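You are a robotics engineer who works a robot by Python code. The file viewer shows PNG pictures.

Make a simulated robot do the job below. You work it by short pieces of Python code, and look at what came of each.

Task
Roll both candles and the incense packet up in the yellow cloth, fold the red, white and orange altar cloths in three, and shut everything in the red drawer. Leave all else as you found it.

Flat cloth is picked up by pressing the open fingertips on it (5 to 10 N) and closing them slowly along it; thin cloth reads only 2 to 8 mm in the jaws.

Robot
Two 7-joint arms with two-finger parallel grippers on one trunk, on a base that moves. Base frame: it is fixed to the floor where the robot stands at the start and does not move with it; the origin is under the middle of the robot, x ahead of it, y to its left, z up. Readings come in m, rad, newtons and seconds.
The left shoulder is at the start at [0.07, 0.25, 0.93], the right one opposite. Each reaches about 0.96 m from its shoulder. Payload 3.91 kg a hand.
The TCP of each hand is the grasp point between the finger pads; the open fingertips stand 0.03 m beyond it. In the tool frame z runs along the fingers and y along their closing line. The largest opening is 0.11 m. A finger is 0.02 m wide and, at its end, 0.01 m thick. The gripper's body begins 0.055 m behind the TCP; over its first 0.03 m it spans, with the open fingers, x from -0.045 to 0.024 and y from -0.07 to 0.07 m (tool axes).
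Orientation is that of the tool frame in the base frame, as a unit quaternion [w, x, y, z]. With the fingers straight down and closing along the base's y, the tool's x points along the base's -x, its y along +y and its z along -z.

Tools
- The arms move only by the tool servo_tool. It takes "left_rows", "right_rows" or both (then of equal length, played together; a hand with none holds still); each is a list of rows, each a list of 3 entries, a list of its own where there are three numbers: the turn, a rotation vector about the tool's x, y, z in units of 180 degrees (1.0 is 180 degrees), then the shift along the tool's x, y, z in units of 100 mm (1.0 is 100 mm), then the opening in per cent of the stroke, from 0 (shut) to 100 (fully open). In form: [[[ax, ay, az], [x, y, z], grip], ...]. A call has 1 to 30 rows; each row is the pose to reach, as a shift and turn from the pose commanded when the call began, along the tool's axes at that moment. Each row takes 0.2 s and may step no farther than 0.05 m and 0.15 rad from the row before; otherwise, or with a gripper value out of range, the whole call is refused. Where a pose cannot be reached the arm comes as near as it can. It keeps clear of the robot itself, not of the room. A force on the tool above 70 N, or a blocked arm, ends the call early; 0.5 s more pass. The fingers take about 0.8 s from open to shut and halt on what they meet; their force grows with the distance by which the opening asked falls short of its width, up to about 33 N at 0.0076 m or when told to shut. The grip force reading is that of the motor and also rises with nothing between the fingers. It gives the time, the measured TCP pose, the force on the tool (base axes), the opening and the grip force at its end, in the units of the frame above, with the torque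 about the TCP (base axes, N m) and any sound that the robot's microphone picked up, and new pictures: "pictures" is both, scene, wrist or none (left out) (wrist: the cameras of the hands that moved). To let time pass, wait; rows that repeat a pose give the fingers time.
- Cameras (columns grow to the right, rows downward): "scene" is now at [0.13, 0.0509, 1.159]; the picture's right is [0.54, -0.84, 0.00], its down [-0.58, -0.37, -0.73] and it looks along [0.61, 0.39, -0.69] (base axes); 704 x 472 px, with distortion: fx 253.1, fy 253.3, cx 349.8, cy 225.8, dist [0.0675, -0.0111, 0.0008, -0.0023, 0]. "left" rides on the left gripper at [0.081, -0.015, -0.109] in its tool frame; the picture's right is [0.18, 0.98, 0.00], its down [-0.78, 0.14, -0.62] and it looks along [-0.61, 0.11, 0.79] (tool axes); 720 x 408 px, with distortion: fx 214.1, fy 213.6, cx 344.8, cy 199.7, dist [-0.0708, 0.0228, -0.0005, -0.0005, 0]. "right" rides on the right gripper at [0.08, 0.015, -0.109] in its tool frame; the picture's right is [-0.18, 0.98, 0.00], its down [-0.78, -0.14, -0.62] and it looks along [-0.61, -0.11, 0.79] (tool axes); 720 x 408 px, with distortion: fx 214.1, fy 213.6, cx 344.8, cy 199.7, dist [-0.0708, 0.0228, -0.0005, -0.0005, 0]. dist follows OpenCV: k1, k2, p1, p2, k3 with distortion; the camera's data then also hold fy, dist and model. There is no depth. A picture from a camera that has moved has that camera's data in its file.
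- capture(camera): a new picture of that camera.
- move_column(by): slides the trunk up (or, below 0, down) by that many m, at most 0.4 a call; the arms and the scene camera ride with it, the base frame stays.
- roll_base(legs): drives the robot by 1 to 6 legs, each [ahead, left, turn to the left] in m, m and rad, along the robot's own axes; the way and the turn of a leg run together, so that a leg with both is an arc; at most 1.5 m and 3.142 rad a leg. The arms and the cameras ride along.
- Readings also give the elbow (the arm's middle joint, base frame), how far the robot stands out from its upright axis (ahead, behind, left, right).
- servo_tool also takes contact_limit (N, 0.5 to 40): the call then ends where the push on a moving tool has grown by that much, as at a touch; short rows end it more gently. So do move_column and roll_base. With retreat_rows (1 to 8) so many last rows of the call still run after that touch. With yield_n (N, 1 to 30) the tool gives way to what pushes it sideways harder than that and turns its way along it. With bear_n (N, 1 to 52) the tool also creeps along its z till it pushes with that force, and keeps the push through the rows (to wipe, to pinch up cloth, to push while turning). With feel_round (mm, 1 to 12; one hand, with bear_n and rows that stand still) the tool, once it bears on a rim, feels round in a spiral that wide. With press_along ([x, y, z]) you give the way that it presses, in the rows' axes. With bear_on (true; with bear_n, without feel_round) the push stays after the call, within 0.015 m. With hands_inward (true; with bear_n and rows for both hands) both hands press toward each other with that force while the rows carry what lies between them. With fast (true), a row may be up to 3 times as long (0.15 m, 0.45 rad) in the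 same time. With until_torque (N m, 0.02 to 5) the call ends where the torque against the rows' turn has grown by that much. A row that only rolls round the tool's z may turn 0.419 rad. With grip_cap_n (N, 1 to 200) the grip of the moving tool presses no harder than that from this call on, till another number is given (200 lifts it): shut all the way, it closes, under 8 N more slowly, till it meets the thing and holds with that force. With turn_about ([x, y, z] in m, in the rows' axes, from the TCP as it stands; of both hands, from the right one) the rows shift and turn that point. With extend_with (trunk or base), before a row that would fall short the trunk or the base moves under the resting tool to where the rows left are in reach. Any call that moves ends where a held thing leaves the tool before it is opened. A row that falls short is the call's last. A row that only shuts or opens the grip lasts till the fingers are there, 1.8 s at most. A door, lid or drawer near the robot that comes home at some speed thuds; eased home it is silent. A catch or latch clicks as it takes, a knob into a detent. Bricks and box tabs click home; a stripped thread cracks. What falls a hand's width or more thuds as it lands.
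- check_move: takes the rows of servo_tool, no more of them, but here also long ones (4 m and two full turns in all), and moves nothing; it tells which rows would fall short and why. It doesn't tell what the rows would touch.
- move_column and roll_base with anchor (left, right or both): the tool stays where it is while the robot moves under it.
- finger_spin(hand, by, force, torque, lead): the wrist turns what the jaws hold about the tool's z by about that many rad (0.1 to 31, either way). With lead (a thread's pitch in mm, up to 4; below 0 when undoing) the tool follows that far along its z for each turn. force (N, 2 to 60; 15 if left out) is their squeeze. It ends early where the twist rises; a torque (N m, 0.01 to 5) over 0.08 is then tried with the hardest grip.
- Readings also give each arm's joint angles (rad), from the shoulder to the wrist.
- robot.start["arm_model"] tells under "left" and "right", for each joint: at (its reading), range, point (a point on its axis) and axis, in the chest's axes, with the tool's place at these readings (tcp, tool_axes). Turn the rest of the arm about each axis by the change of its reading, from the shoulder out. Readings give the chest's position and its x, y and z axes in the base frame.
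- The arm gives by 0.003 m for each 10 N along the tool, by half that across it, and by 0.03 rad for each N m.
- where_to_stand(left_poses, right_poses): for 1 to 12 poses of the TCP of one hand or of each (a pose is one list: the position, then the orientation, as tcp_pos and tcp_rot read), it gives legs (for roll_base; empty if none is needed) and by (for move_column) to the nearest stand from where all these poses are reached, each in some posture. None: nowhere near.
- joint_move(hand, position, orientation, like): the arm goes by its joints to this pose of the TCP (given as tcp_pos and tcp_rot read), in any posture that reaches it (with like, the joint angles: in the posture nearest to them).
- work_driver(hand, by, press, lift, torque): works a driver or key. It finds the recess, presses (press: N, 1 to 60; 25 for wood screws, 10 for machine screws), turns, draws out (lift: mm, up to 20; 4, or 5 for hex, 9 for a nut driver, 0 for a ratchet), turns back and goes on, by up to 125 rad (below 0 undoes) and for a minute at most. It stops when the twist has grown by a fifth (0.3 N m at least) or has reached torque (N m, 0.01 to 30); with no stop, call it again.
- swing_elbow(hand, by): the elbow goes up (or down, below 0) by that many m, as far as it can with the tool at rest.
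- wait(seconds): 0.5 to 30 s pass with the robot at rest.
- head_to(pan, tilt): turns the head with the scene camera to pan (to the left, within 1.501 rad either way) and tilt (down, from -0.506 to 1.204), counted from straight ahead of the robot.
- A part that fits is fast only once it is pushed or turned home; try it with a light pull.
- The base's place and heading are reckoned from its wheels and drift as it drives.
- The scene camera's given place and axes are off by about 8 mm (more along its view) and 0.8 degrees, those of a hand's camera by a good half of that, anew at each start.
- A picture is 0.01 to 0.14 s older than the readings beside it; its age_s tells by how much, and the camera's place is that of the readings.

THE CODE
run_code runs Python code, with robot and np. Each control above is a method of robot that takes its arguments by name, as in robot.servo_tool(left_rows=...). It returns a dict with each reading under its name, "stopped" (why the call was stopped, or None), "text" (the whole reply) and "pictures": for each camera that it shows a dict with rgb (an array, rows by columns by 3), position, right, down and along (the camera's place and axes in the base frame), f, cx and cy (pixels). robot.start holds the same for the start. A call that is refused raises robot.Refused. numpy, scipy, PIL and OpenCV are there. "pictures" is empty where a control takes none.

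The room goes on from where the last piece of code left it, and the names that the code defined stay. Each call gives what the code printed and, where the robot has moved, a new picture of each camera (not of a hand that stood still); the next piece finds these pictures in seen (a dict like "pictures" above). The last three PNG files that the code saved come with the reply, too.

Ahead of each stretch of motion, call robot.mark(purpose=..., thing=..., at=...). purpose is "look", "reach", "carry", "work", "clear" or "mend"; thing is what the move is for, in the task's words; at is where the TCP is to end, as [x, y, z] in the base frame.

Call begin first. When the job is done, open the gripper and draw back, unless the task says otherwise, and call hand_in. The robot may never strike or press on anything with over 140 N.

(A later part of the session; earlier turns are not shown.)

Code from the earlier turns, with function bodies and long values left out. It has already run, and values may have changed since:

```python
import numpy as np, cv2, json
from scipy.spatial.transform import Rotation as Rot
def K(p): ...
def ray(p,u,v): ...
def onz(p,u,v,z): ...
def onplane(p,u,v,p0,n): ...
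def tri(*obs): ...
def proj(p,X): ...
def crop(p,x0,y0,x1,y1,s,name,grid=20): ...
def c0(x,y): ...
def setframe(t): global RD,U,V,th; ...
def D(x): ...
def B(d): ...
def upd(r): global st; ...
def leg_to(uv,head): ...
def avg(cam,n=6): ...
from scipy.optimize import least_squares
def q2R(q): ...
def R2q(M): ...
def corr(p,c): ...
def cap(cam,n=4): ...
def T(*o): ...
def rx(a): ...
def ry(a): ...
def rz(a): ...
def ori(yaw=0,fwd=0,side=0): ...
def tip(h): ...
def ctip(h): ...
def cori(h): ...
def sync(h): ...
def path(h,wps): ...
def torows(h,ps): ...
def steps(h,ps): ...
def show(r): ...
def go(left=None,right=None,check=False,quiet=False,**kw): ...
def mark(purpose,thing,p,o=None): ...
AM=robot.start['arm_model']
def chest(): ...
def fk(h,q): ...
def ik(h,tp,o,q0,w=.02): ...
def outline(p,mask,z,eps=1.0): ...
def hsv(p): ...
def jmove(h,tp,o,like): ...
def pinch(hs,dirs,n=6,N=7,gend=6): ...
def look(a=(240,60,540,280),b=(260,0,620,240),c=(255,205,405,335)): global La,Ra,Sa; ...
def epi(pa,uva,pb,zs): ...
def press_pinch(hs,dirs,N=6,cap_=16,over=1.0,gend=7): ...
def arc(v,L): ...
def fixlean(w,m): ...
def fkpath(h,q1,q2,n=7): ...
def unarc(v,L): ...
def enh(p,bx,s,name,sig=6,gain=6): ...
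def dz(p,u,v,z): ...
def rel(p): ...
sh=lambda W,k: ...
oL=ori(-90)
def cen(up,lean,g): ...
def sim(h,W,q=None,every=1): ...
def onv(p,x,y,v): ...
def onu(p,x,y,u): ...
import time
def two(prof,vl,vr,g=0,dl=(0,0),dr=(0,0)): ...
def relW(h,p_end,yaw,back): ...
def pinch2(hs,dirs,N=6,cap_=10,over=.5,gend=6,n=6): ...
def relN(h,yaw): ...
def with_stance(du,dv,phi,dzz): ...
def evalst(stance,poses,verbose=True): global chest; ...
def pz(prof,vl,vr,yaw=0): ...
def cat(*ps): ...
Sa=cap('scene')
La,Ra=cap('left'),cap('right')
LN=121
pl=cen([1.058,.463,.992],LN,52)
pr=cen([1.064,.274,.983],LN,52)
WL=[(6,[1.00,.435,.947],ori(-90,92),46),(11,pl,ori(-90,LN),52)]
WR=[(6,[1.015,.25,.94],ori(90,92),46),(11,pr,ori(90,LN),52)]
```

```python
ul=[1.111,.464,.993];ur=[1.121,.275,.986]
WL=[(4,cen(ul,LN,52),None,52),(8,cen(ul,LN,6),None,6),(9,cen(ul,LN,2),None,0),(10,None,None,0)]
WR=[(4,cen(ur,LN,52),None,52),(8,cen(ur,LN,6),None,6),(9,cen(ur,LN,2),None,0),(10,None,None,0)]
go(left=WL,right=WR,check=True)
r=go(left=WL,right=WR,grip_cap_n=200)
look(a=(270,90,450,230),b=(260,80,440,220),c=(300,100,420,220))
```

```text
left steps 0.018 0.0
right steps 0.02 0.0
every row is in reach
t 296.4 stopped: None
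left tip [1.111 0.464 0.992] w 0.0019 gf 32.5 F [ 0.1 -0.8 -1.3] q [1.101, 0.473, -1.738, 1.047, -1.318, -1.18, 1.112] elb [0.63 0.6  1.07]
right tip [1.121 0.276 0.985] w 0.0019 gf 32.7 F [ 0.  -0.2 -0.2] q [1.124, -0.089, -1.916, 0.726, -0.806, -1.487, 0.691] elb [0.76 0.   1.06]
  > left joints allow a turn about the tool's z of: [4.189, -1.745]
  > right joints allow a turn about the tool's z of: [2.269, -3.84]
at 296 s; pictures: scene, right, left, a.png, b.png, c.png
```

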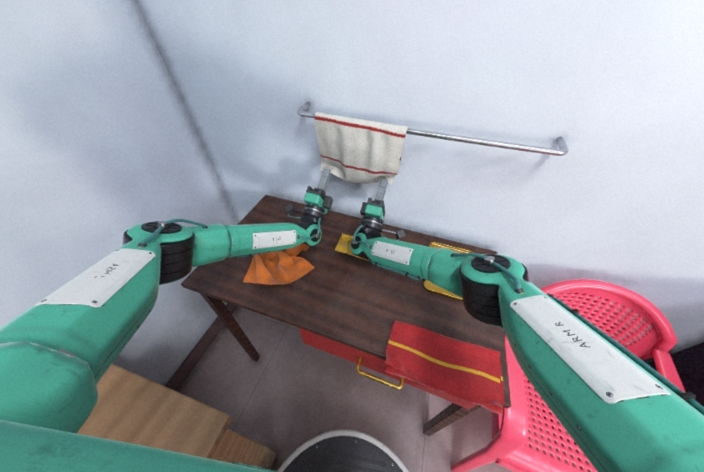

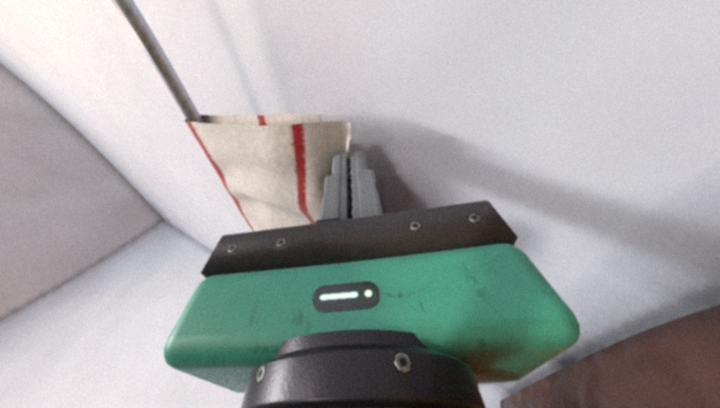

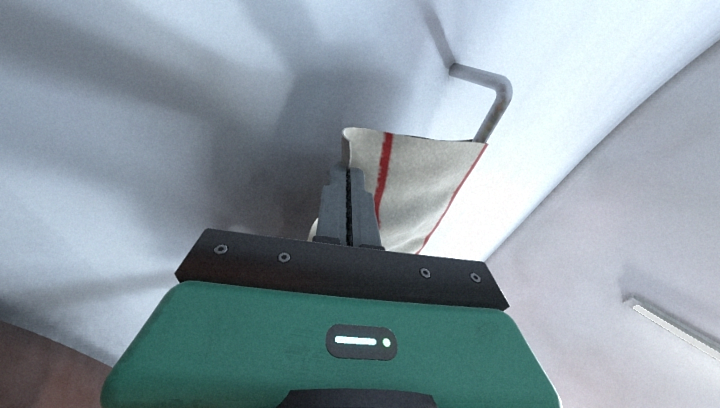

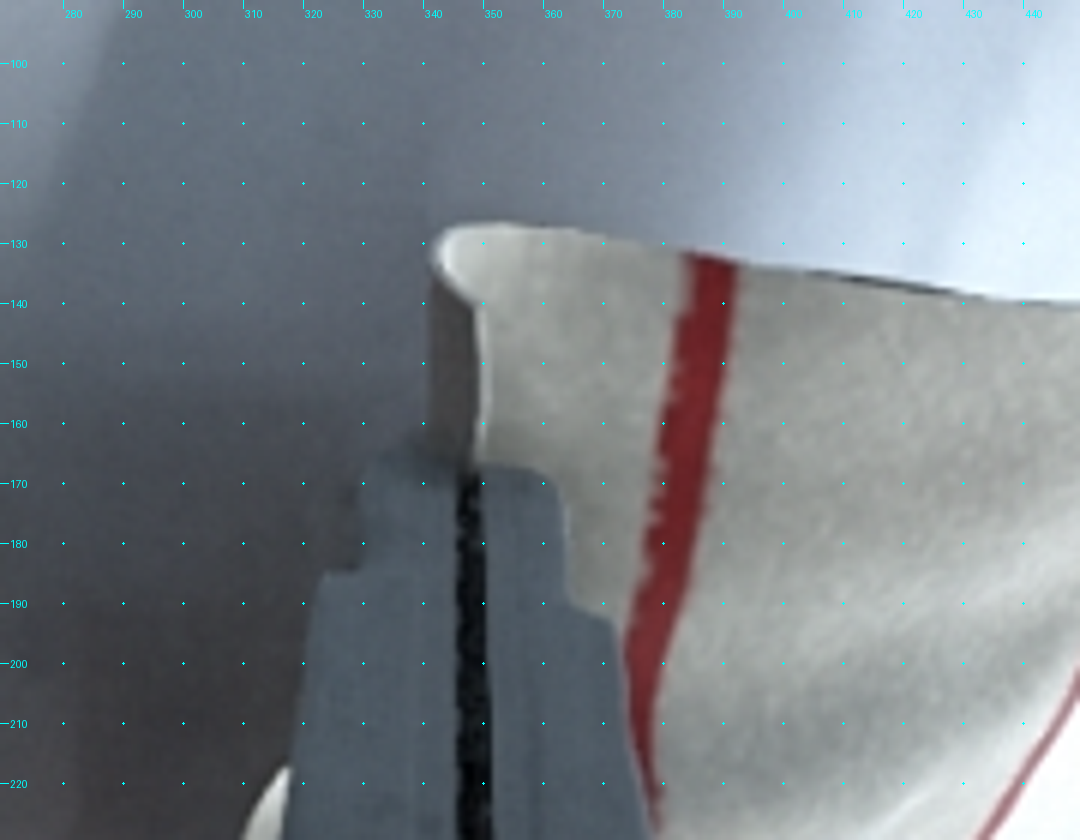

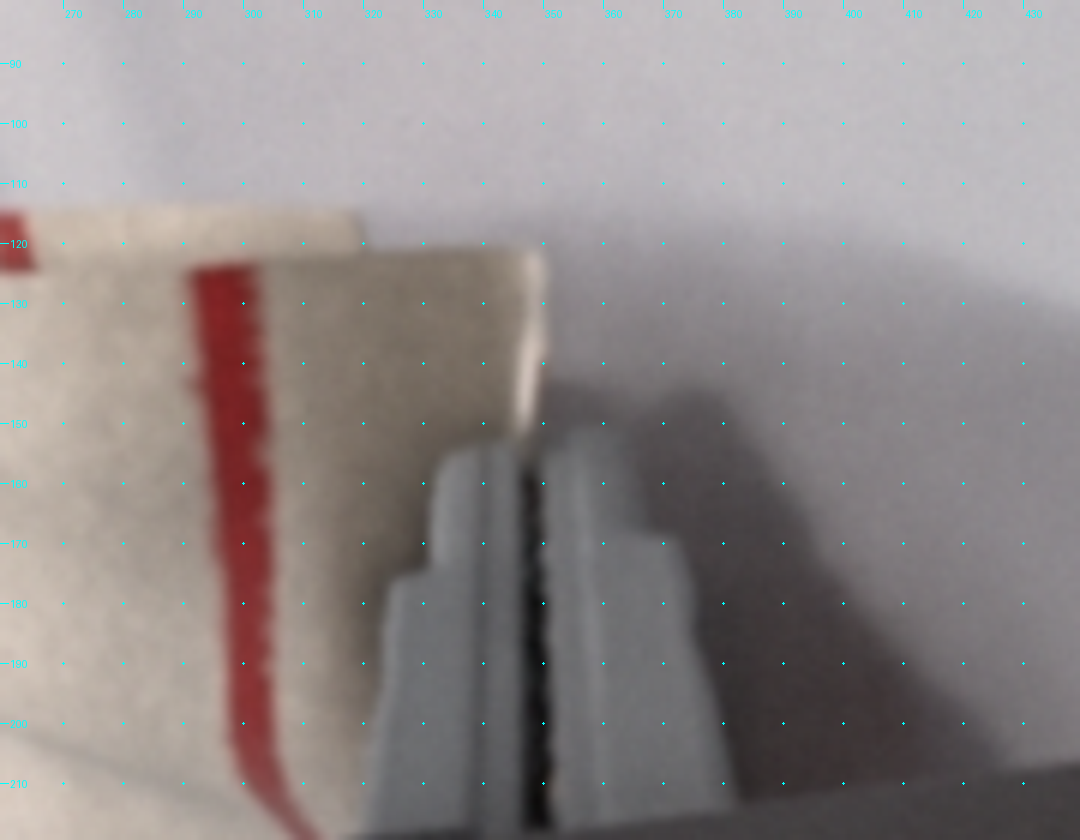

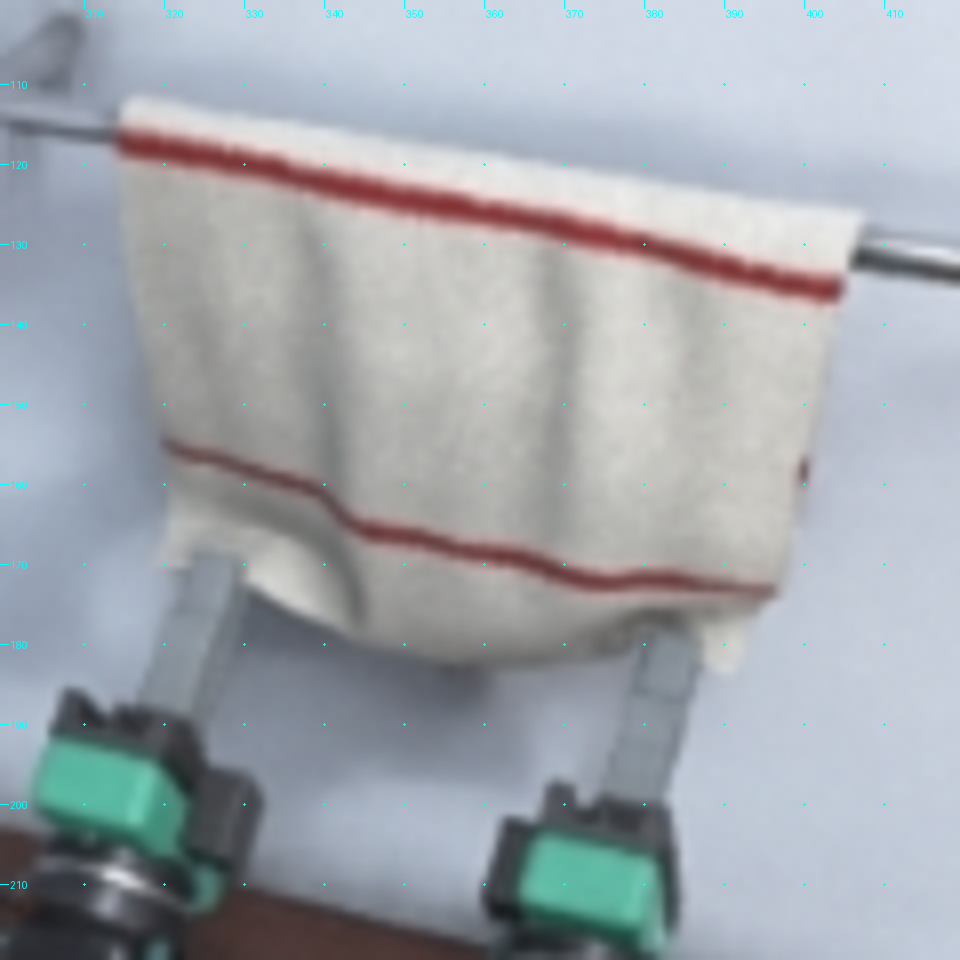

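```python
sync('left');sync('right')
prof=[(3,1.075,.998,117),(7,1.00,1.05,105),(11,.925,1.125,86),(16,.85,1.172,66)]
W=two(prof,[.464,.465,.462,.440],[.276,.274,.268,.244],dr=(.002,-.004))
go(**W,check=True)
sim('left',W['left'],every=4);sim('right',W['right'],every=4)
```

```text
left steps 0.031 0.083
right steps 0.031 0.083
every row is in reach
l 4 [1.059 0.464 1.005] [ 1.118  0.654 -1.736  1.398 -1.188 -1.118  0.902] 0.0 elb [0.594 0.654 1.093] wr [0.858 0.464 0.915]
l 8 [0.981 0.465 1.068] [ 1.252  0.919 -1.745  1.903 -0.792 -1.015  0.529] 0.0 elb [0.531 0.722 1.156] wr [0.764 0.465 1.029]
l 12 [0.906 0.459 1.138] [ 1.55   1.106 -1.776  2.268 -0.093 -0.995  0.108] 0.0 elb [0.477 0.756 1.233] wr [0.689 0.459 1.169]
l 16 [0.85  0.44  1.172] [ 1.795  1.136 -1.745  2.411  0.526 -1.117 -0.155] 0.0 elb [0.462 0.759 1.279] wr [0.649 0.44  1.261]
r 4 [1.06  0.276 1.002] [ 1.164  0.04  -1.877  1.151 -0.72  -1.61   0.468] 0.0 elb [ 0.785 -0.049  1.075] wr [0.859 0.276 0.912]
r 8 [0.983 0.273 1.064] [ 1.24   0.141 -1.76   1.628 -0.496 -1.755  0.177] 0.0 elb [ 0.803 -0.086  1.107] wr [0.766 0.273 1.025]
r 12 [0.908 0.264 1.134] [ 1.258  0.14  -1.495  1.946 -0.186 -1.957 -0.096] 0.0 elb [ 0.807 -0.085  1.118] wr [0.691 0.264 1.165]
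r 16 [0.852 0.244 1.168] [ 0.666 -0.256 -0.848  2.087 -0.689 -1.957 -0.991] 0.0 elb [0.65  0.042 0.947] wr [0.651 0.244 1.258]
at 296 s; pictures: scene
```

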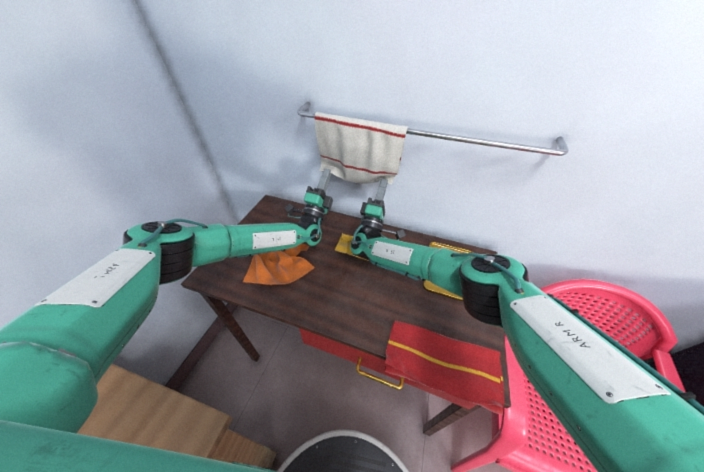

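```python
def scan(h,tp,o,q1s=(1.3,1.5,1.7,1.9)):
    out=[]
    for q1 in q1s:
        lo,hi=np.array(AM[h]['range']).T;Rg=RD@o;pg=B(np.array(tp)-o[:,2]*.03)
        def f(x):
            q=np.r_[q1,x];p,M,_=fk(h,q);return np.r_[(p-pg)*10,Rot.from_matrix(Rg.T@M).as_rotvec()*2]
        s_=least_squares(f,[.3,-1.5,1.9,.4,-1.7,0]);out.append('q1=%.1f:(q2 %.2f q4 %.2f q6 %.2f)'%(q1,s_.x[0],s_.x[2],s_.x[4]))
    return ' '.join(out)
for l_,yw in [(86,0),(66,0),(45,0),(25,0),(86,14),(66,14),(45,14)]:
    print(l_,yw,scan('right',(.852,.244,1.168),rz(yw)@ori(90,l_)))
print(scan('right',(.93,.19,1.15),ori(90,42)));print(scan('right',(.80,.19,1.03),ori(90,20)))
```

```text
86 0 q1=1.3:(q2 0.12 q4 2.11 q6 -2.13) q1=1.5:(q2 0.12 q4 2.11 q6 -2.16) q1=1.7:(q2 0.08 q4 2.11 q6 -2.13) q1=1.9:(q2 0.01 q4 2.11 q6 -2.05)
66 0 q1=1.3:(q2 0.10 q4 2.09 q6 -2.18) q1=1.5:(q2 0.14 q4 2.09 q6 -2.12) q1=1.7:(q2 0.14 q4 2.09 q6 -2.01) q1=1.9:(q2 0.11 q4 2.09 q6 -1.87)
45 0 q1=1.3:(q2 0.07 q4 1.98 q6 -2.22) q1=1.5:(q2 0.15 q4 1.98 q6 -2.07) q1=1.7:(q2 0.19 q4 1.98 q6 -1.91) q1=1.9:(q2 0.19 q4 1.98 q6 -1.72)
25 0 q1=1.3:(q2 0.04 q4 1.82 q6 -2.26) q1=1.5:(q2 0.15 q4 1.82 q6 -2.05) q1=1.7:(q2 0.22 q4 1.82 q6 -1.84) q1=1.9:(q2 0.24 q4 1.82 q6 -1.63)
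86 14 q1=1.3:(q2 0.26 q4 2.23 q6 -1.88) q1=1.5:(q2 0.26 q4 2.23 q6 -1.90) q1=1.7:(q2 0.22 q4 2.23 q6 -1.89) q1=1.9:(q2 0.14 q4 2.23 q6 -1.85)
66 14 q1=1.3:(q2 0.23 q4 2.20 q6 -1.95) q1=1.5:(q2 0.26 q4 2.20 q6 -1.88) q1=1.7:(q2 0.27 q4 2.20 q6 -1.78) q1=1.9:(q2 0.24 q4 2.20 q6 -1.67)
45 14 q1=1.3:(q2 0.17 q4 2.06 q6 -2.04) q1=1.5:(q2 0.25 q4 2.06 q6 -1.89) q1=1.7:(q2 0.29 q4 2.06 q6 -1.73) q1=1.9:(q2 0.29 q4 2.06 q6 -1.55)
q1=1.3:(q2 0.27 q4 1.92 q6 -2.02) q1=1.5:(q2 0.35 q4 1.92 q6 -1.87) q1=1.7:(q2 0.38 q4 1.92 q6 -1.71) q1=1.9:(q2 0.37 q4 1.92 q6 -1.54)
q1=1.3:(q2 0.32 q4 2.08 q6 -1.93) q1=1.5:(q2 0.35 q4 2.08 q6 -1.74) q1=1.7:(q2 0.35 q4 2.08 q6 -1.55) q1=1.9:(q2 0.30 q4 2.08 q6 -1.34)
at 296 s; pictures: none, as the robot has not moved
```

```python
prof=[(3,1.075,.998,117),(7,1.00,1.05,104),(11,.925,1.122,82),(16,.853,1.168,58)]
W=two(prof,[.464,.465,.460,.436],[.276,.274,.266,.240],dr=(.002,-.004))
W['right']=[(t,p,rz(y)@o,g) for (t,p,o,g),y in zip(W['right'],[0,3,9,13])]
go(**W,check=True);sim('right',W['right'],every=4)
mark('carry','white altar cloth',W['left'][-1][1],W['left'][-1][2])
r=go(**W)
```

```text
left steps 0.03 0.096
right steps 0.03 0.099
every row is in reach
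r 4 [1.06  0.276 1.002] [ 1.167  0.047 -1.88   1.163 -0.72  -1.601  0.471] 0.0 elb [ 0.786 -0.052  1.077] wr [0.858 0.273 0.913]
r 8 [0.983 0.273 1.063] [ 1.26   0.184 -1.77   1.682 -0.47  -1.684  0.192] 0.0 elb [ 0.806 -0.103  1.114] wr [0.766 0.256 1.031]
r 12 [0.909 0.261 1.131] [ 1.341  0.243 -1.528  2.039  0.002 -1.795 -0.044] 0.0 elb [ 0.816 -0.125  1.151] wr [0.698 0.225 1.179]
r 16 [0.855 0.24  1.164] [ 1.357  0.233 -1.263  2.158  0.447 -1.956 -0.158] 0.0 elb [ 0.819 -0.121  1.162] wr [0.673 0.198 1.281]
t 300.1 stopped: None
left tip [0.853 0.436 1.17 ] w 0.0019 gf 32.8 F [ 0.3 -0.6  0.3] q [1.85, 1.091, -1.719, 2.36, 0.766, -1.152, -0.255] elb [0.47 0.75 1.29]
right tip [0.855 0.24  1.164] w 0.0019 gf 32.6 F [ 0.1 -0.   0.1] q [1.354, 0.237, -1.26, 2.169, 0.44, -1.958, -0.157] elb [ 0.82 -0.12  1.16]
  > left joints allow a turn about the tool's z of: [3.142, -4.887]
  > right joints allow a turn about the tool's z of: [3.316, -4.014]
at 300 s; pictures: scene, right, left
```

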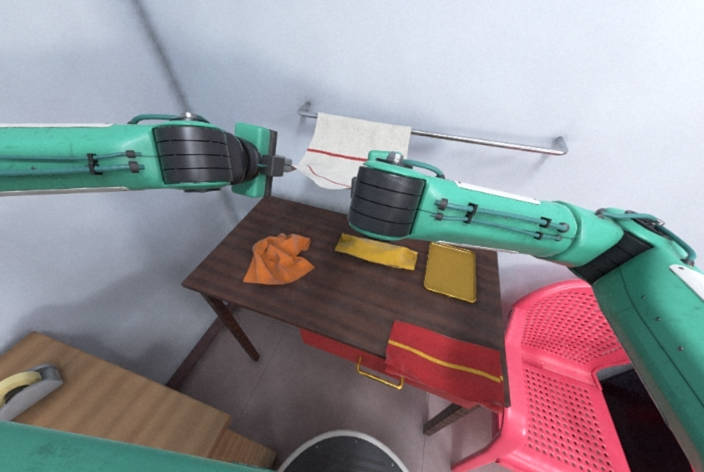

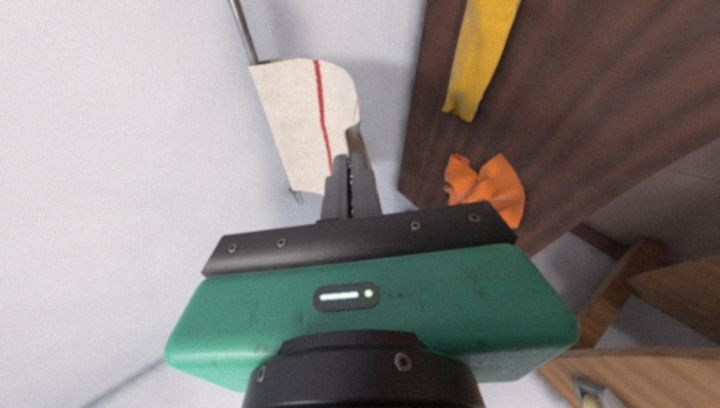

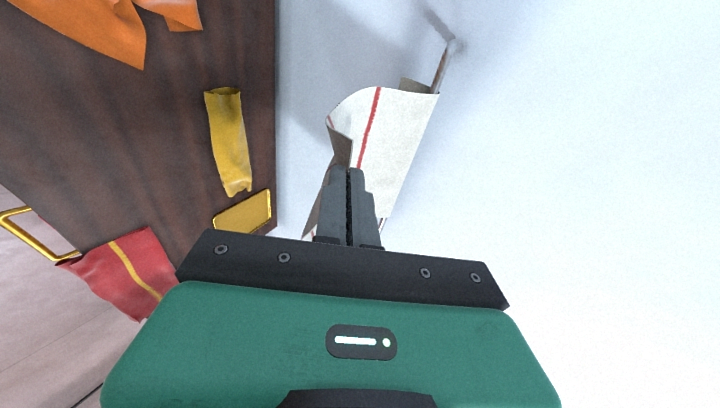

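```python
prof=[(6,.812,1.160,38)]
W=two(prof,.410,.212,dr=(.002,-.004))
W['right']=[(t,p,rz(17)@o,g) for (t,p,o,g) in W['right']]
go(**W,check=True);sim('right',W['right'],every=2);sim('left',W['left'],every=2)
```

```text
left steps 0.011 0.058
right steps 0.011 0.059
every row is in reach
r 2 [0.844 0.233 1.162] [ 1.388  0.25  -1.23   2.156  0.619 -1.957 -0.144] 0.0 elb [ 0.82  -0.128  1.175] wr [0.678 0.191 1.299]
r 4 [0.825 0.219 1.158] [ 1.431  0.28  -1.218  2.181  0.805 -1.957 -0.097] 0.0 elb [ 0.822 -0.14   1.192] wr [0.676 0.178 1.315]
r 6 [0.814 0.212 1.156] [ 1.44   0.292 -1.179  2.167  0.952 -1.957 -0.103] 0.0 elb [ 0.822 -0.145  1.196] wr [0.685 0.172 1.329]
l 2 [0.842 0.429 1.166] [ 1.885  1.064 -1.713  2.336  0.932 -1.196 -0.307] 0.0 elb [0.482 0.748 1.303] wr [0.671 0.429 1.303]
l 4 [0.823 0.417 1.162] [ 1.92   1.031 -1.701  2.339  1.089 -1.263 -0.325] 0.0 elb [0.492 0.742 1.314] wr [0.668 0.417 1.318]
l 6 [0.812 0.41  1.16 ] [ 1.945  0.997 -1.688  2.306  1.24  -1.314 -0.363] 0.0 elb [0.501 0.736 1.324] wr [0.676 0.41  1.333]
at 302 s; pictures: scene
```

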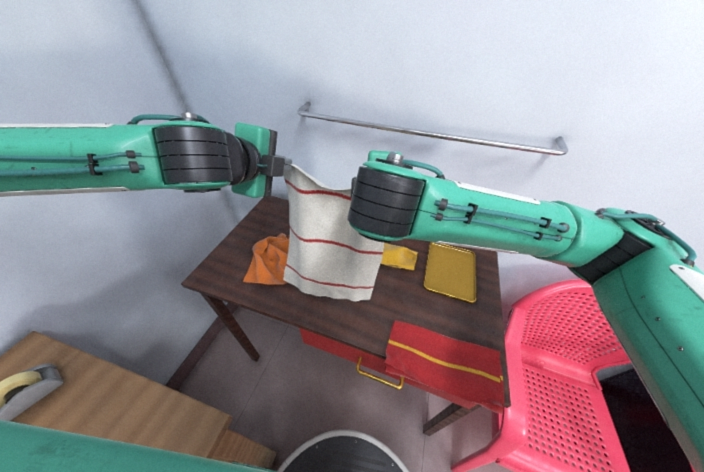

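```python
time.sleep(2)
look(a=(40,0,440,300),b=(300,0,700,300),c=(250,150,410,320))
```

```text
at 305 s; pictures: a.png, b.png, c.png
```

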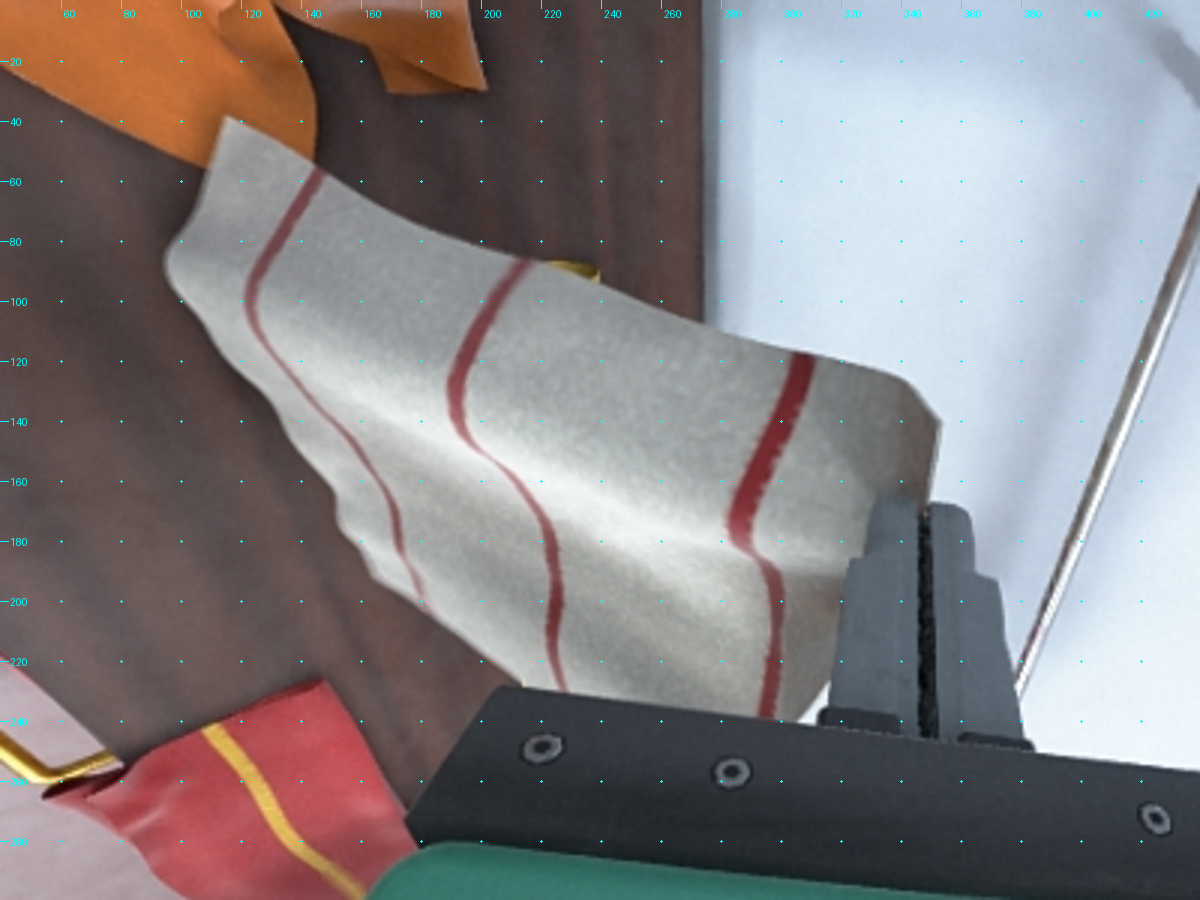

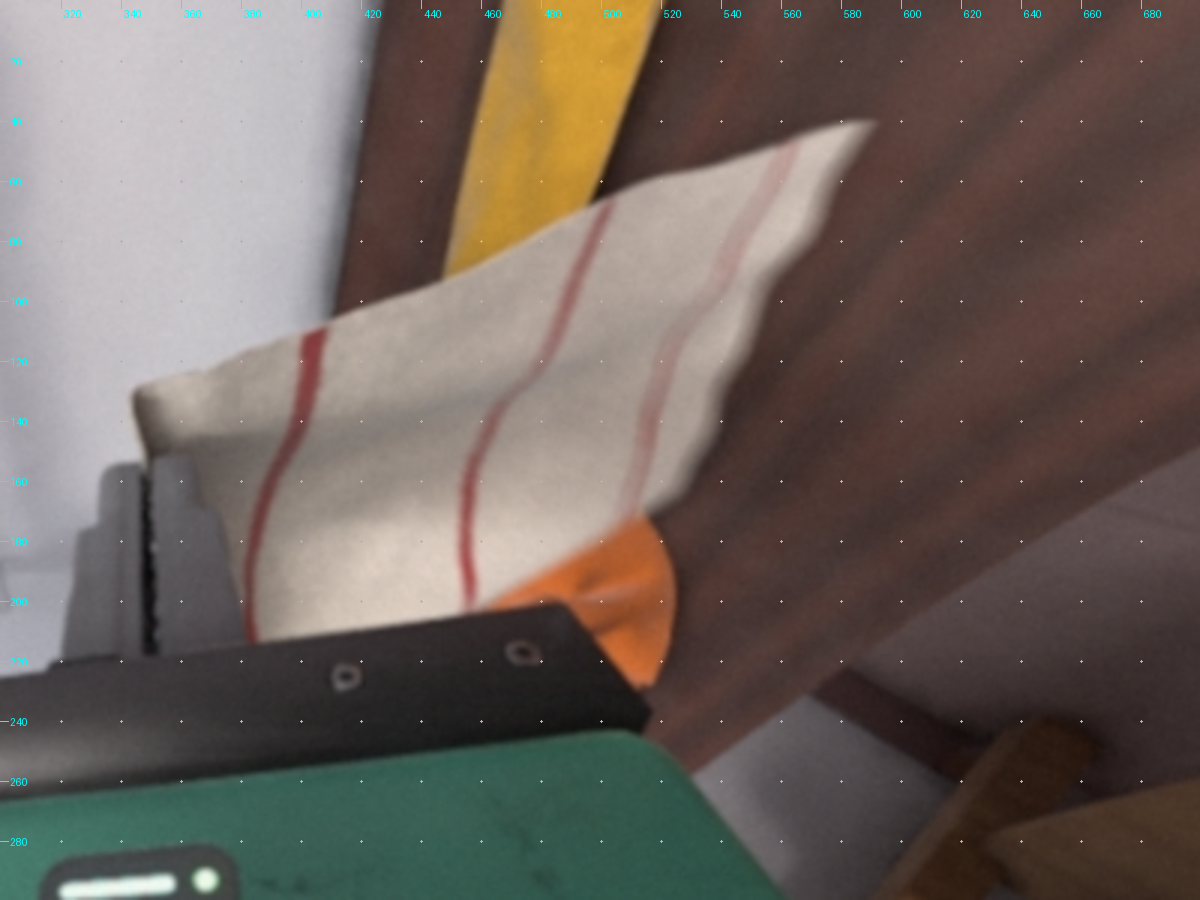

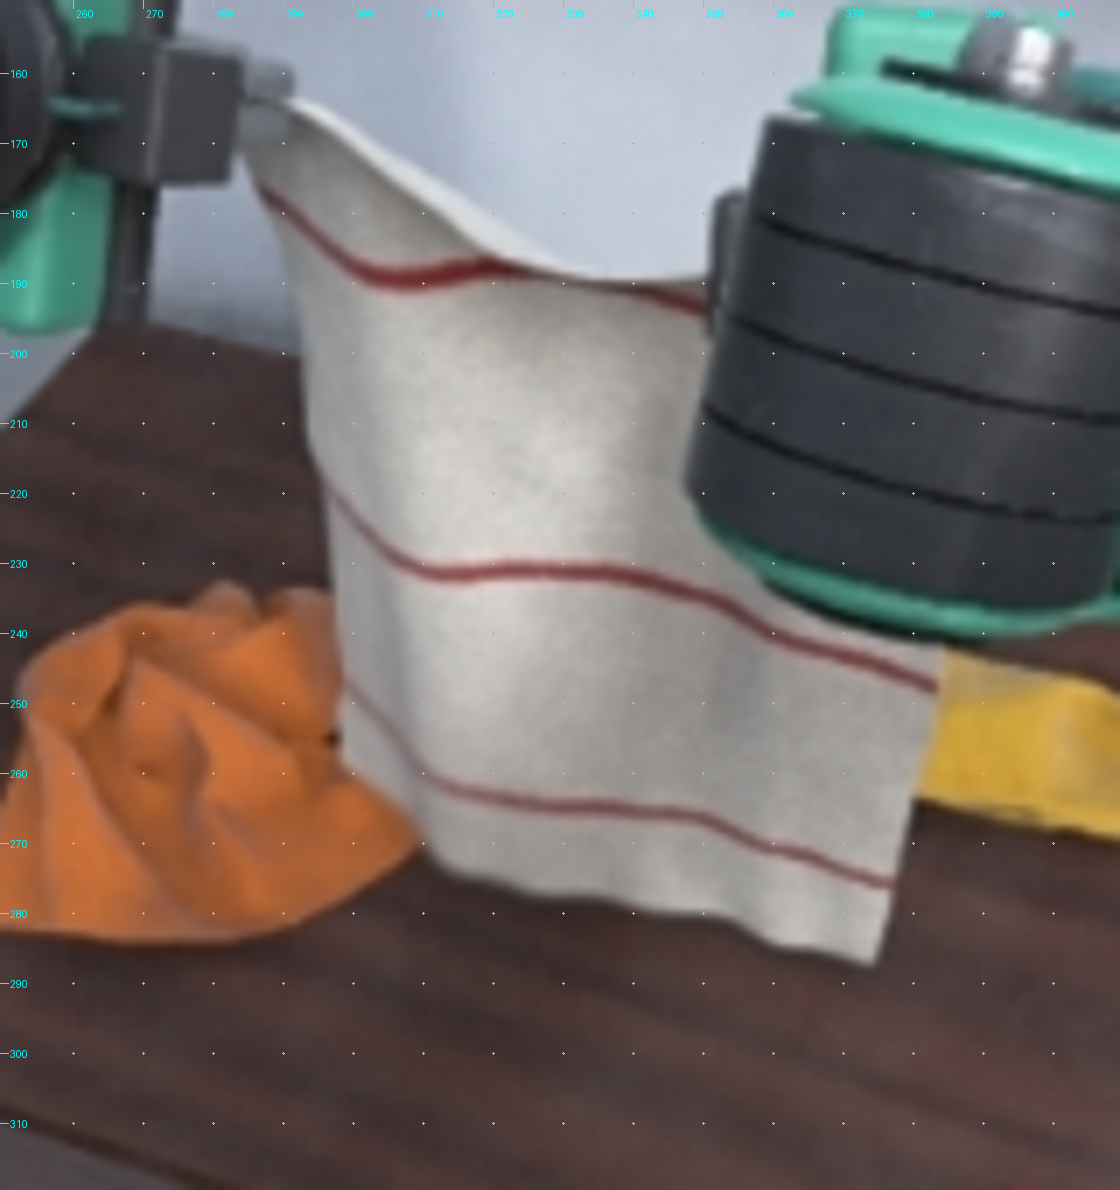

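```python
print('L s1',T((La,306.5,117),(Sa,286.5,176)),'s2',T((La,214,86),(Sa,295.5,218)),'s3',T((La,146.5,57),(Sa,298.5,247)),'c',T((La,115,38.5),(Sa,298.5,258.5)))
print('R s2',T((Ra,502,66.5),(Sa,383.5,248)),'s3',T((Ra,563,46),(Sa,377,276)),'c',T((Ra,591,40),(Sa,374.5,287.5)))
for v0 in(.20,.21,.22): print(v0,onv(Ra,404.5,109,v0),onv(Ra,502,66.5,v0))
```

```text
L s1 (array([0.873, 0.46 , 1.117]), [0.0018, 0.0018]) s2 (array([0.87 , 0.456, 0.99 ]), [0.0003, 0.0003]) s3 (array([0.861, 0.462, 0.874]), [0.0025, 0.0025]) c (array([0.858, 0.469, 0.817]), [0.0041, 0.0041])
R s2 (array([0.851, 0.211, 0.988]), [0.0005, 0.0005]) s3 (array([0.849, 0.215, 0.867]), [0.0006, 0.0006]) c (array([0.84 , 0.216, 0.822]), [0.0001, 0.0001])
0.2 [0.832 0.2   1.134] [0.836 0.2   1.021]
0.21 [0.845 0.21  1.12 ] [0.85  0.21  0.989]
0.22 [0.859 0.22  1.105] [0.864 0.22  0.957]
at 305 s; pictures: none, as the robot has not moved
```

```python
sync('left');sync('right')
prof=[(5,.925,1.176,48),(10,.982,1.170,42),(13,.958,1.148,41),(16,.912,1.120,37),(19,.852,1.080,30),(23,.775,1.022,15),(27,.702,.960,-4)]
W=two(prof,[.410,.388,.388,.388,.388,.388,.388],[.211,.187,.187,.187,.187,.187,.187],dr=(.001,-.006))
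W['right']=[(t,p,rz(y)@o,g) for (t,p,o,g),y in zip(W['right'],[10,6,6,6,6,6,3])]
go(**W,check=True);sim('right',W['right'],every=3);sim('left',W['left'],every=6)
```

```text
left steps 0.029 0.083
right steps 0.029 0.084
every row is in reach
r 3 [0.892 0.225 1.168] [ 1.358  0.276 -1.182  2.065  0.56  -1.912 -0.228] 0.0 elb [ 0.817 -0.139  1.164] wr [0.721 0.191 1.303]
r 6 [0.94  0.205 1.17 ] [ 1.365  0.32  -1.123  1.94   0.653 -1.858 -0.317] 0.0 elb [ 0.817 -0.157  1.169] wr [0.782 0.179 1.32 ]
r 9 [0.979 0.189 1.166] [ 1.369  0.341 -1.097  1.828  0.697 -1.82  -0.376] 0.0 elb [ 0.816 -0.165  1.171] wr [0.83  0.171 1.326]
r 12 [0.97  0.187 1.151] [ 1.347  0.34  -1.101  1.843  0.707 -1.842 -0.35 ] 0.0 elb [ 0.815 -0.165  1.163] wr [0.825 0.172 1.316]
r 15 [0.93  0.187 1.124] [ 1.299  0.337 -1.109  1.932  0.728 -1.905 -0.277] 0.0 elb [ 0.811 -0.165  1.145] wr [0.795 0.173 1.297]
r 18 [0.873 0.187 1.088] [ 1.271  0.336 -1.161  2.03   0.828 -1.957 -0.137] 0.0 elb [ 0.808 -0.164  1.134] wr [0.756 0.175 1.274]
r 21 [0.814 0.187 1.046] [ 1.252  0.332 -1.226  2.087  0.993 -1.957  0.015] 0.0 elb [ 0.805 -0.163  1.125] wr [0.73  0.178 1.249]
r 24 [0.754 0.187 0.998] [ 1.156  0.312 -1.242  2.108  1.123 -1.956  0.121] 0.0 elb [ 0.794 -0.157  1.089] wr [0.715 0.183 1.214]
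r 27 [0.703 0.187 0.954] [ 1.034  0.301 -1.233  2.077  1.249 -1.929  0.185] 0.0 elb [ 0.773 -0.156  1.047] wr [0.718 0.188 1.173]
l 6 [0.939 0.405 1.176] [ 1.877  0.834 -1.706  2.01   1.066 -1.159 -0.418] 0.0 elb [0.56  0.704 1.323] wr [0.779 0.405 1.326]
l 12 [0.969 0.388 1.157] [ 1.852  0.731 -1.712  1.87   1.158 -1.165 -0.48 ] 0.0 elb [0.593 0.678 1.324] wr [0.824 0.388 1.322]
l 18 [0.872 0.388 1.094] [ 1.824  0.834 -1.755  2.108  1.197 -1.245 -0.38 ] 0.0 elb [0.564 0.704 1.308] wr [0.755 0.388 1.28 ]
l 24 [0.753 0.388 1.004] [ 1.746  0.881 -1.832  2.236  1.412 -1.336 -0.367] 0.0 elb [0.553 0.716 1.282] wr [0.714 0.388 1.22 ]
at 308 s; pictures: scene
```

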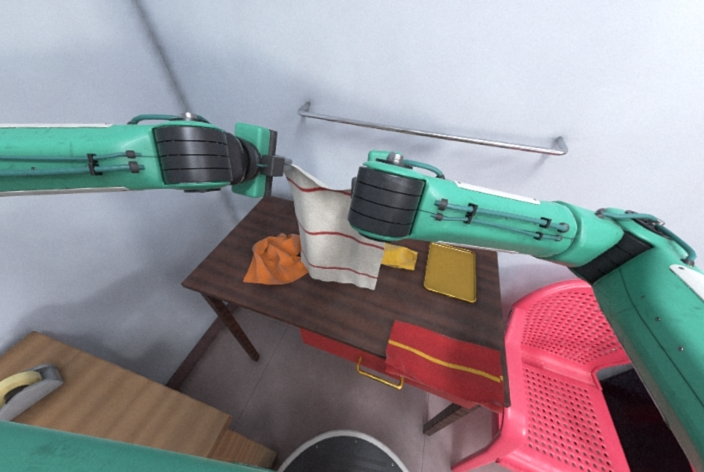

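```python
W=two(prof,[.410,.388,.388,.388,.388,.388,.388],[.211,.187,.187,.187,.187,.187,.187],dr=(.001,-.006))
W['right']=[(t,p,rz(y)@o,g) for (t,p,o,g),y in zip(W['right'],[10,7,8,9,9,8,3])]
mark('work','white altar cloth',[.702,.388,.96],oL)
r=go(**W)
look(a=(300,40,600,260),b=(120,40,420,260),c=(270,230,450,370))
```

```text
t 314.0 stopped: None
left tip [0.703 0.388 0.96 ] w 0.0019 gf 32.7 F [0.  0.4 0.1] q [1.679, 0.862, -1.876, 2.215, 1.557, -1.377, -0.4] elb [0.56 0.71 1.26]
right tip [0.702 0.187 0.954] w 0.0019 gf 33.3 F [ 0.2 -0.3  0.1] q [1.246, 0.354, -1.438, 2.087, 1.382, -1.712, 0.257] elb [ 0.8  -0.17  1.12]
  > left joints allow a turn about the tool's z of: [2.443, -3.316]
  > right joints allow a turn about the tool's z of: [2.793, -3.142]
at 314 s; pictures: scene, right, left, a.png, b.png, c.png
```

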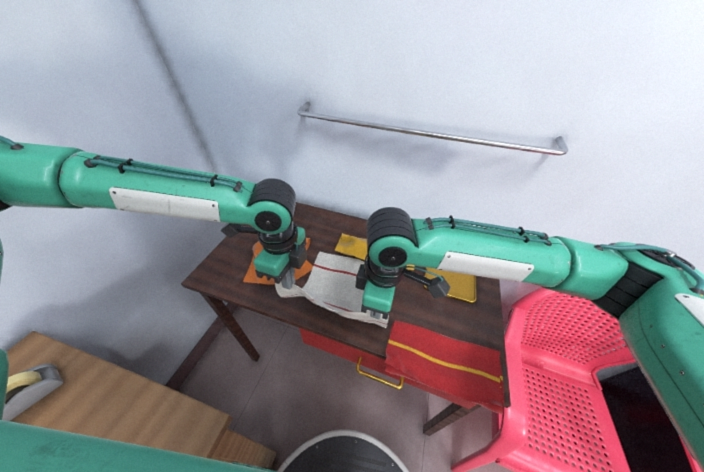

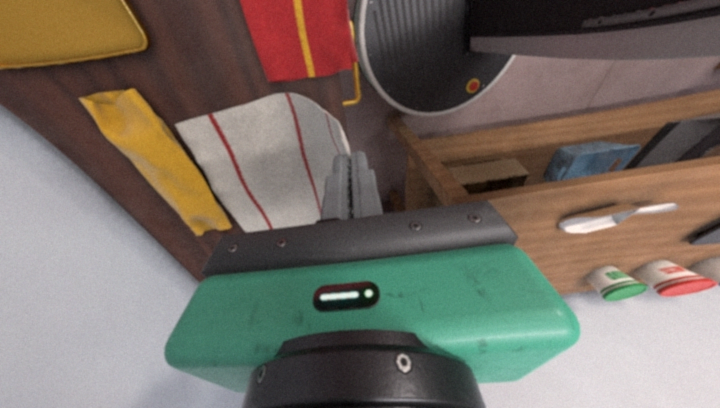

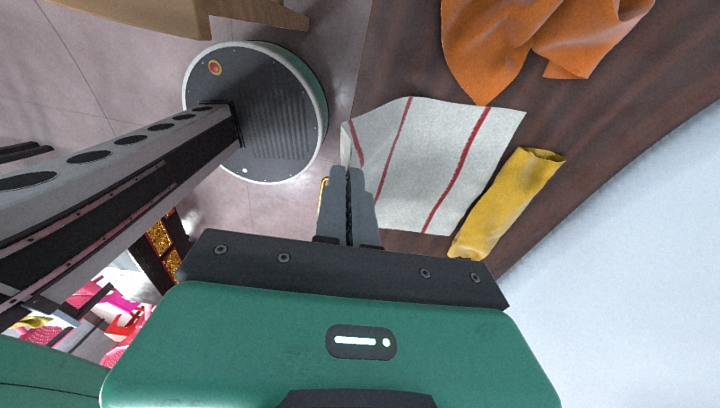

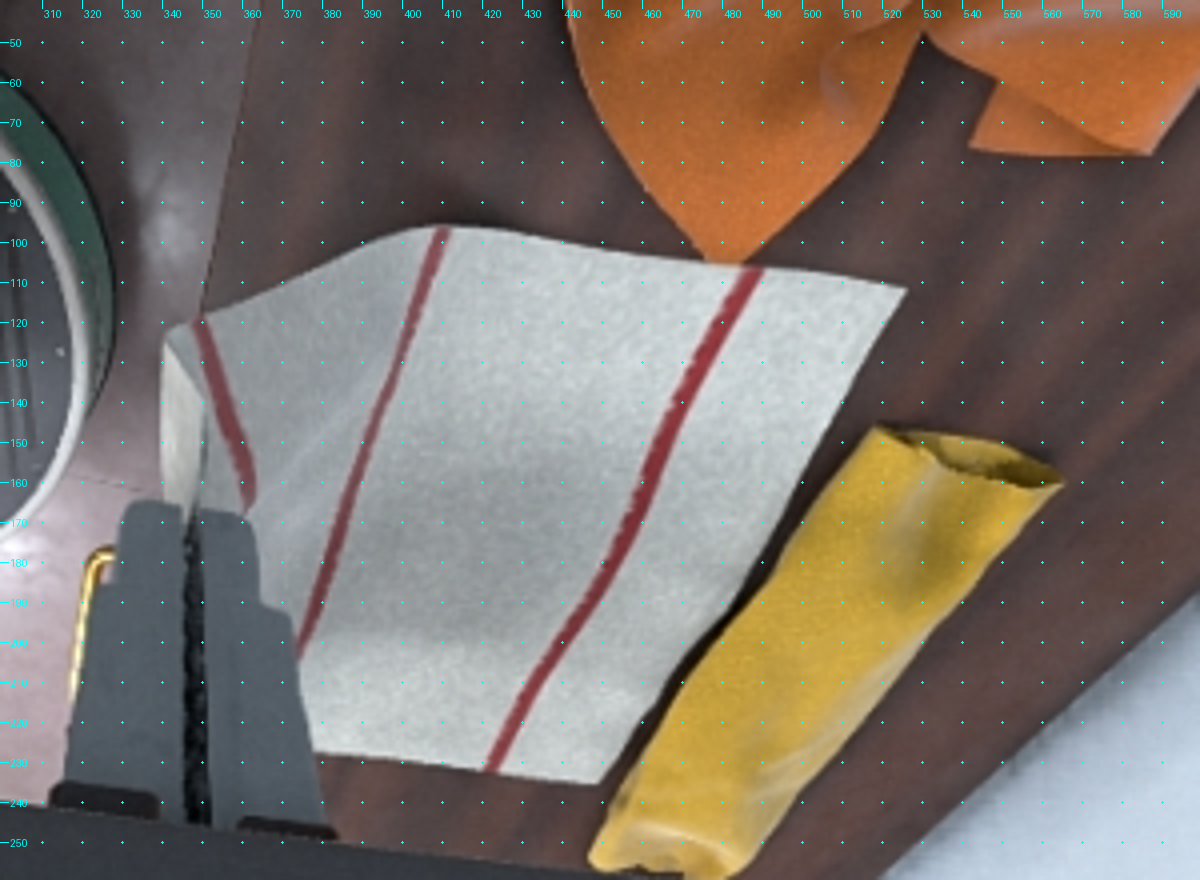

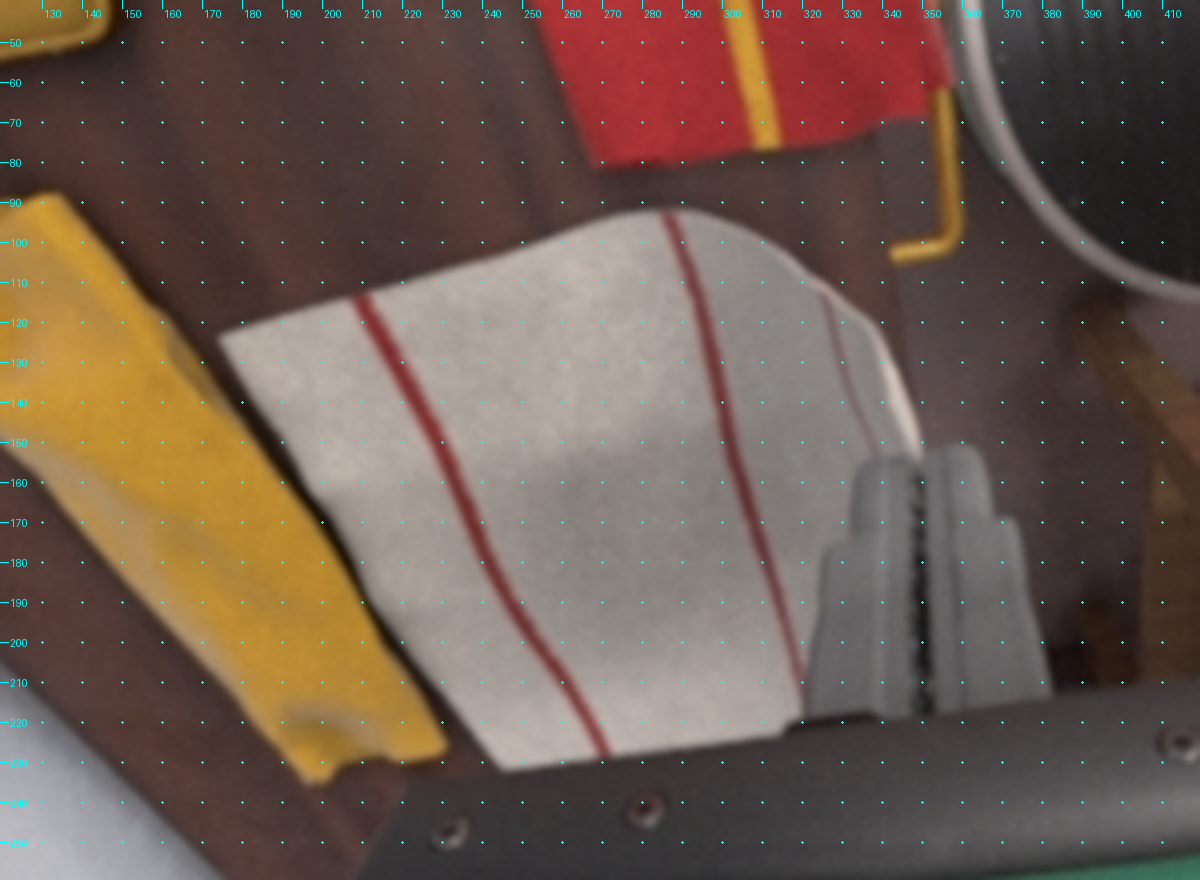

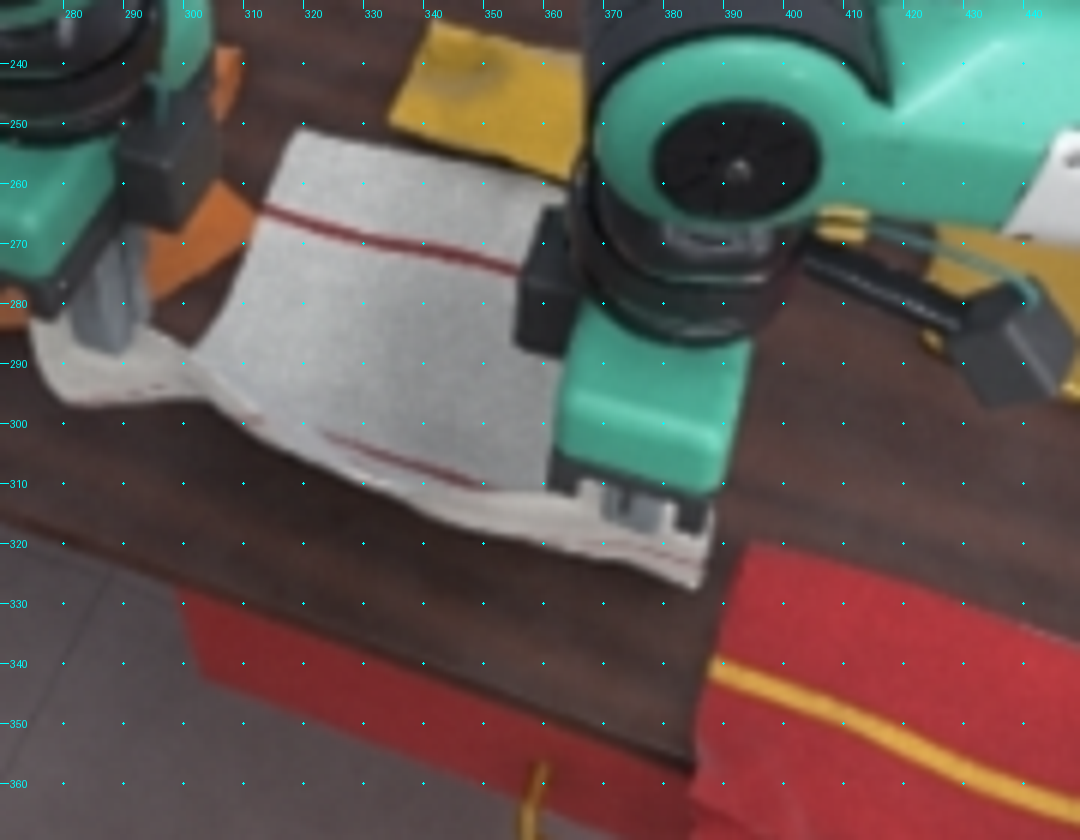

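```python
print('L corner',dz(La,526,111.5,.762),'stripe',dz(La,488,106.5,.762),'side',dz(La,450,102,.762),'s2',onv(La,410,96.5,.43))
print('R corner',dz(Ra,174,124,.762),dz(La,449,235,.762),'stripe',dz(Ra,209,112.5,.762),'side',dz(Ra,250,101,.762))
print('hem',[dz(La,*a,.762) for a in [(511,138),(490,178),(466,210)]],'roll near',[dz(La,*a,.772) for a in [(518,147),(493,182),(468,211),(447,253)]],[dz(Ra,*a,.772) for a in [(136,89),(174,136),(203,177),(231,226)]])
print('red left',dz(Ra,268,81,.768),dz(Ra,311,76.5,.765))
```

```text
L corner [0.953 0.439 0.762] stripe [0.895 0.433 0.762] side [0.839 0.426 0.762] s2 [0.766 0.43  0.823]
R corner [0.957 0.176 0.762] [0.962 0.174 0.762] stripe [0.896 0.17  0.762] side [0.829 0.165 0.762]
hem [array([0.957, 0.398, 0.762]), array([0.965, 0.324, 0.762]), array([0.961, 0.247, 0.762])] roll near [array([0.968, 0.389, 0.772]), array([0.967, 0.323, 0.772]), array([0.959, 0.253, 0.772]), array([0.977, 0.128, 0.772])] [array([0.971, 0.122, 0.772]), array([0.961, 0.191, 0.772]), array([0.956, 0.268, 0.772]), array([0.962, 0.39 , 0.772])]
red left [0.792 0.144 0.768] [0.733 0.148 0.765]
at 314 s; pictures: none, as the robot has not moved
```

```python
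sync('left');sync('right')
prof=[(4,.668,.955,-12),(7,.682,.912,-20),(10,.708,.865,-29),(13,.740,.820,-38),(17,.767,.785,-46)]
W=two(prof,[.372,.373,.376,.379,.380],[.171,.172,.175,.178,.179])
W['right']=[(t,np.array(p)+d,o,g) for (t,p,o,g),d in zip(W['right'],np.array([[0,0,-.006],[0,0,-.006],[-.003,0,-.005],[-.005,0,-.003],[-.005,0,-.001]]))]
go(**W,check=True)
mark('work','white altar cloth',[.767,.38,.785],ori(-90,-46))
r=go(**W)
look(a=(220,60,720,340),b=(0,40,500,320),c=(270,230,450,390))
```

```text
left steps 0.021 0.052
right steps 0.02 0.052
every row is in reach
t 318.4 stopped: None
left tip [0.767 0.38  0.785] w 0.0019 gf 32.6 F [-0.3  1.3 -0.8] q [1.299, 0.394, -1.95, 1.22, 1.976, -1.674, -0.956] elb [0.67 0.57 1.13]
right tip [0.761 0.179 0.784] w 0.0019 gf 32.8 F [ 0.1 -0.1  0.1] q [0.976, 0.274, -1.431, 1.262, 1.752, -1.71, -0.426] elb [ 0.76 -0.15  1.02]
  > left joints allow a turn about the tool's z of: [2.094, -4.189]
  > right joints allow a turn about the tool's z of: [3.491, -2.443]
at 318 s; pictures: scene, right, left, a.png, b.png, c.png
```

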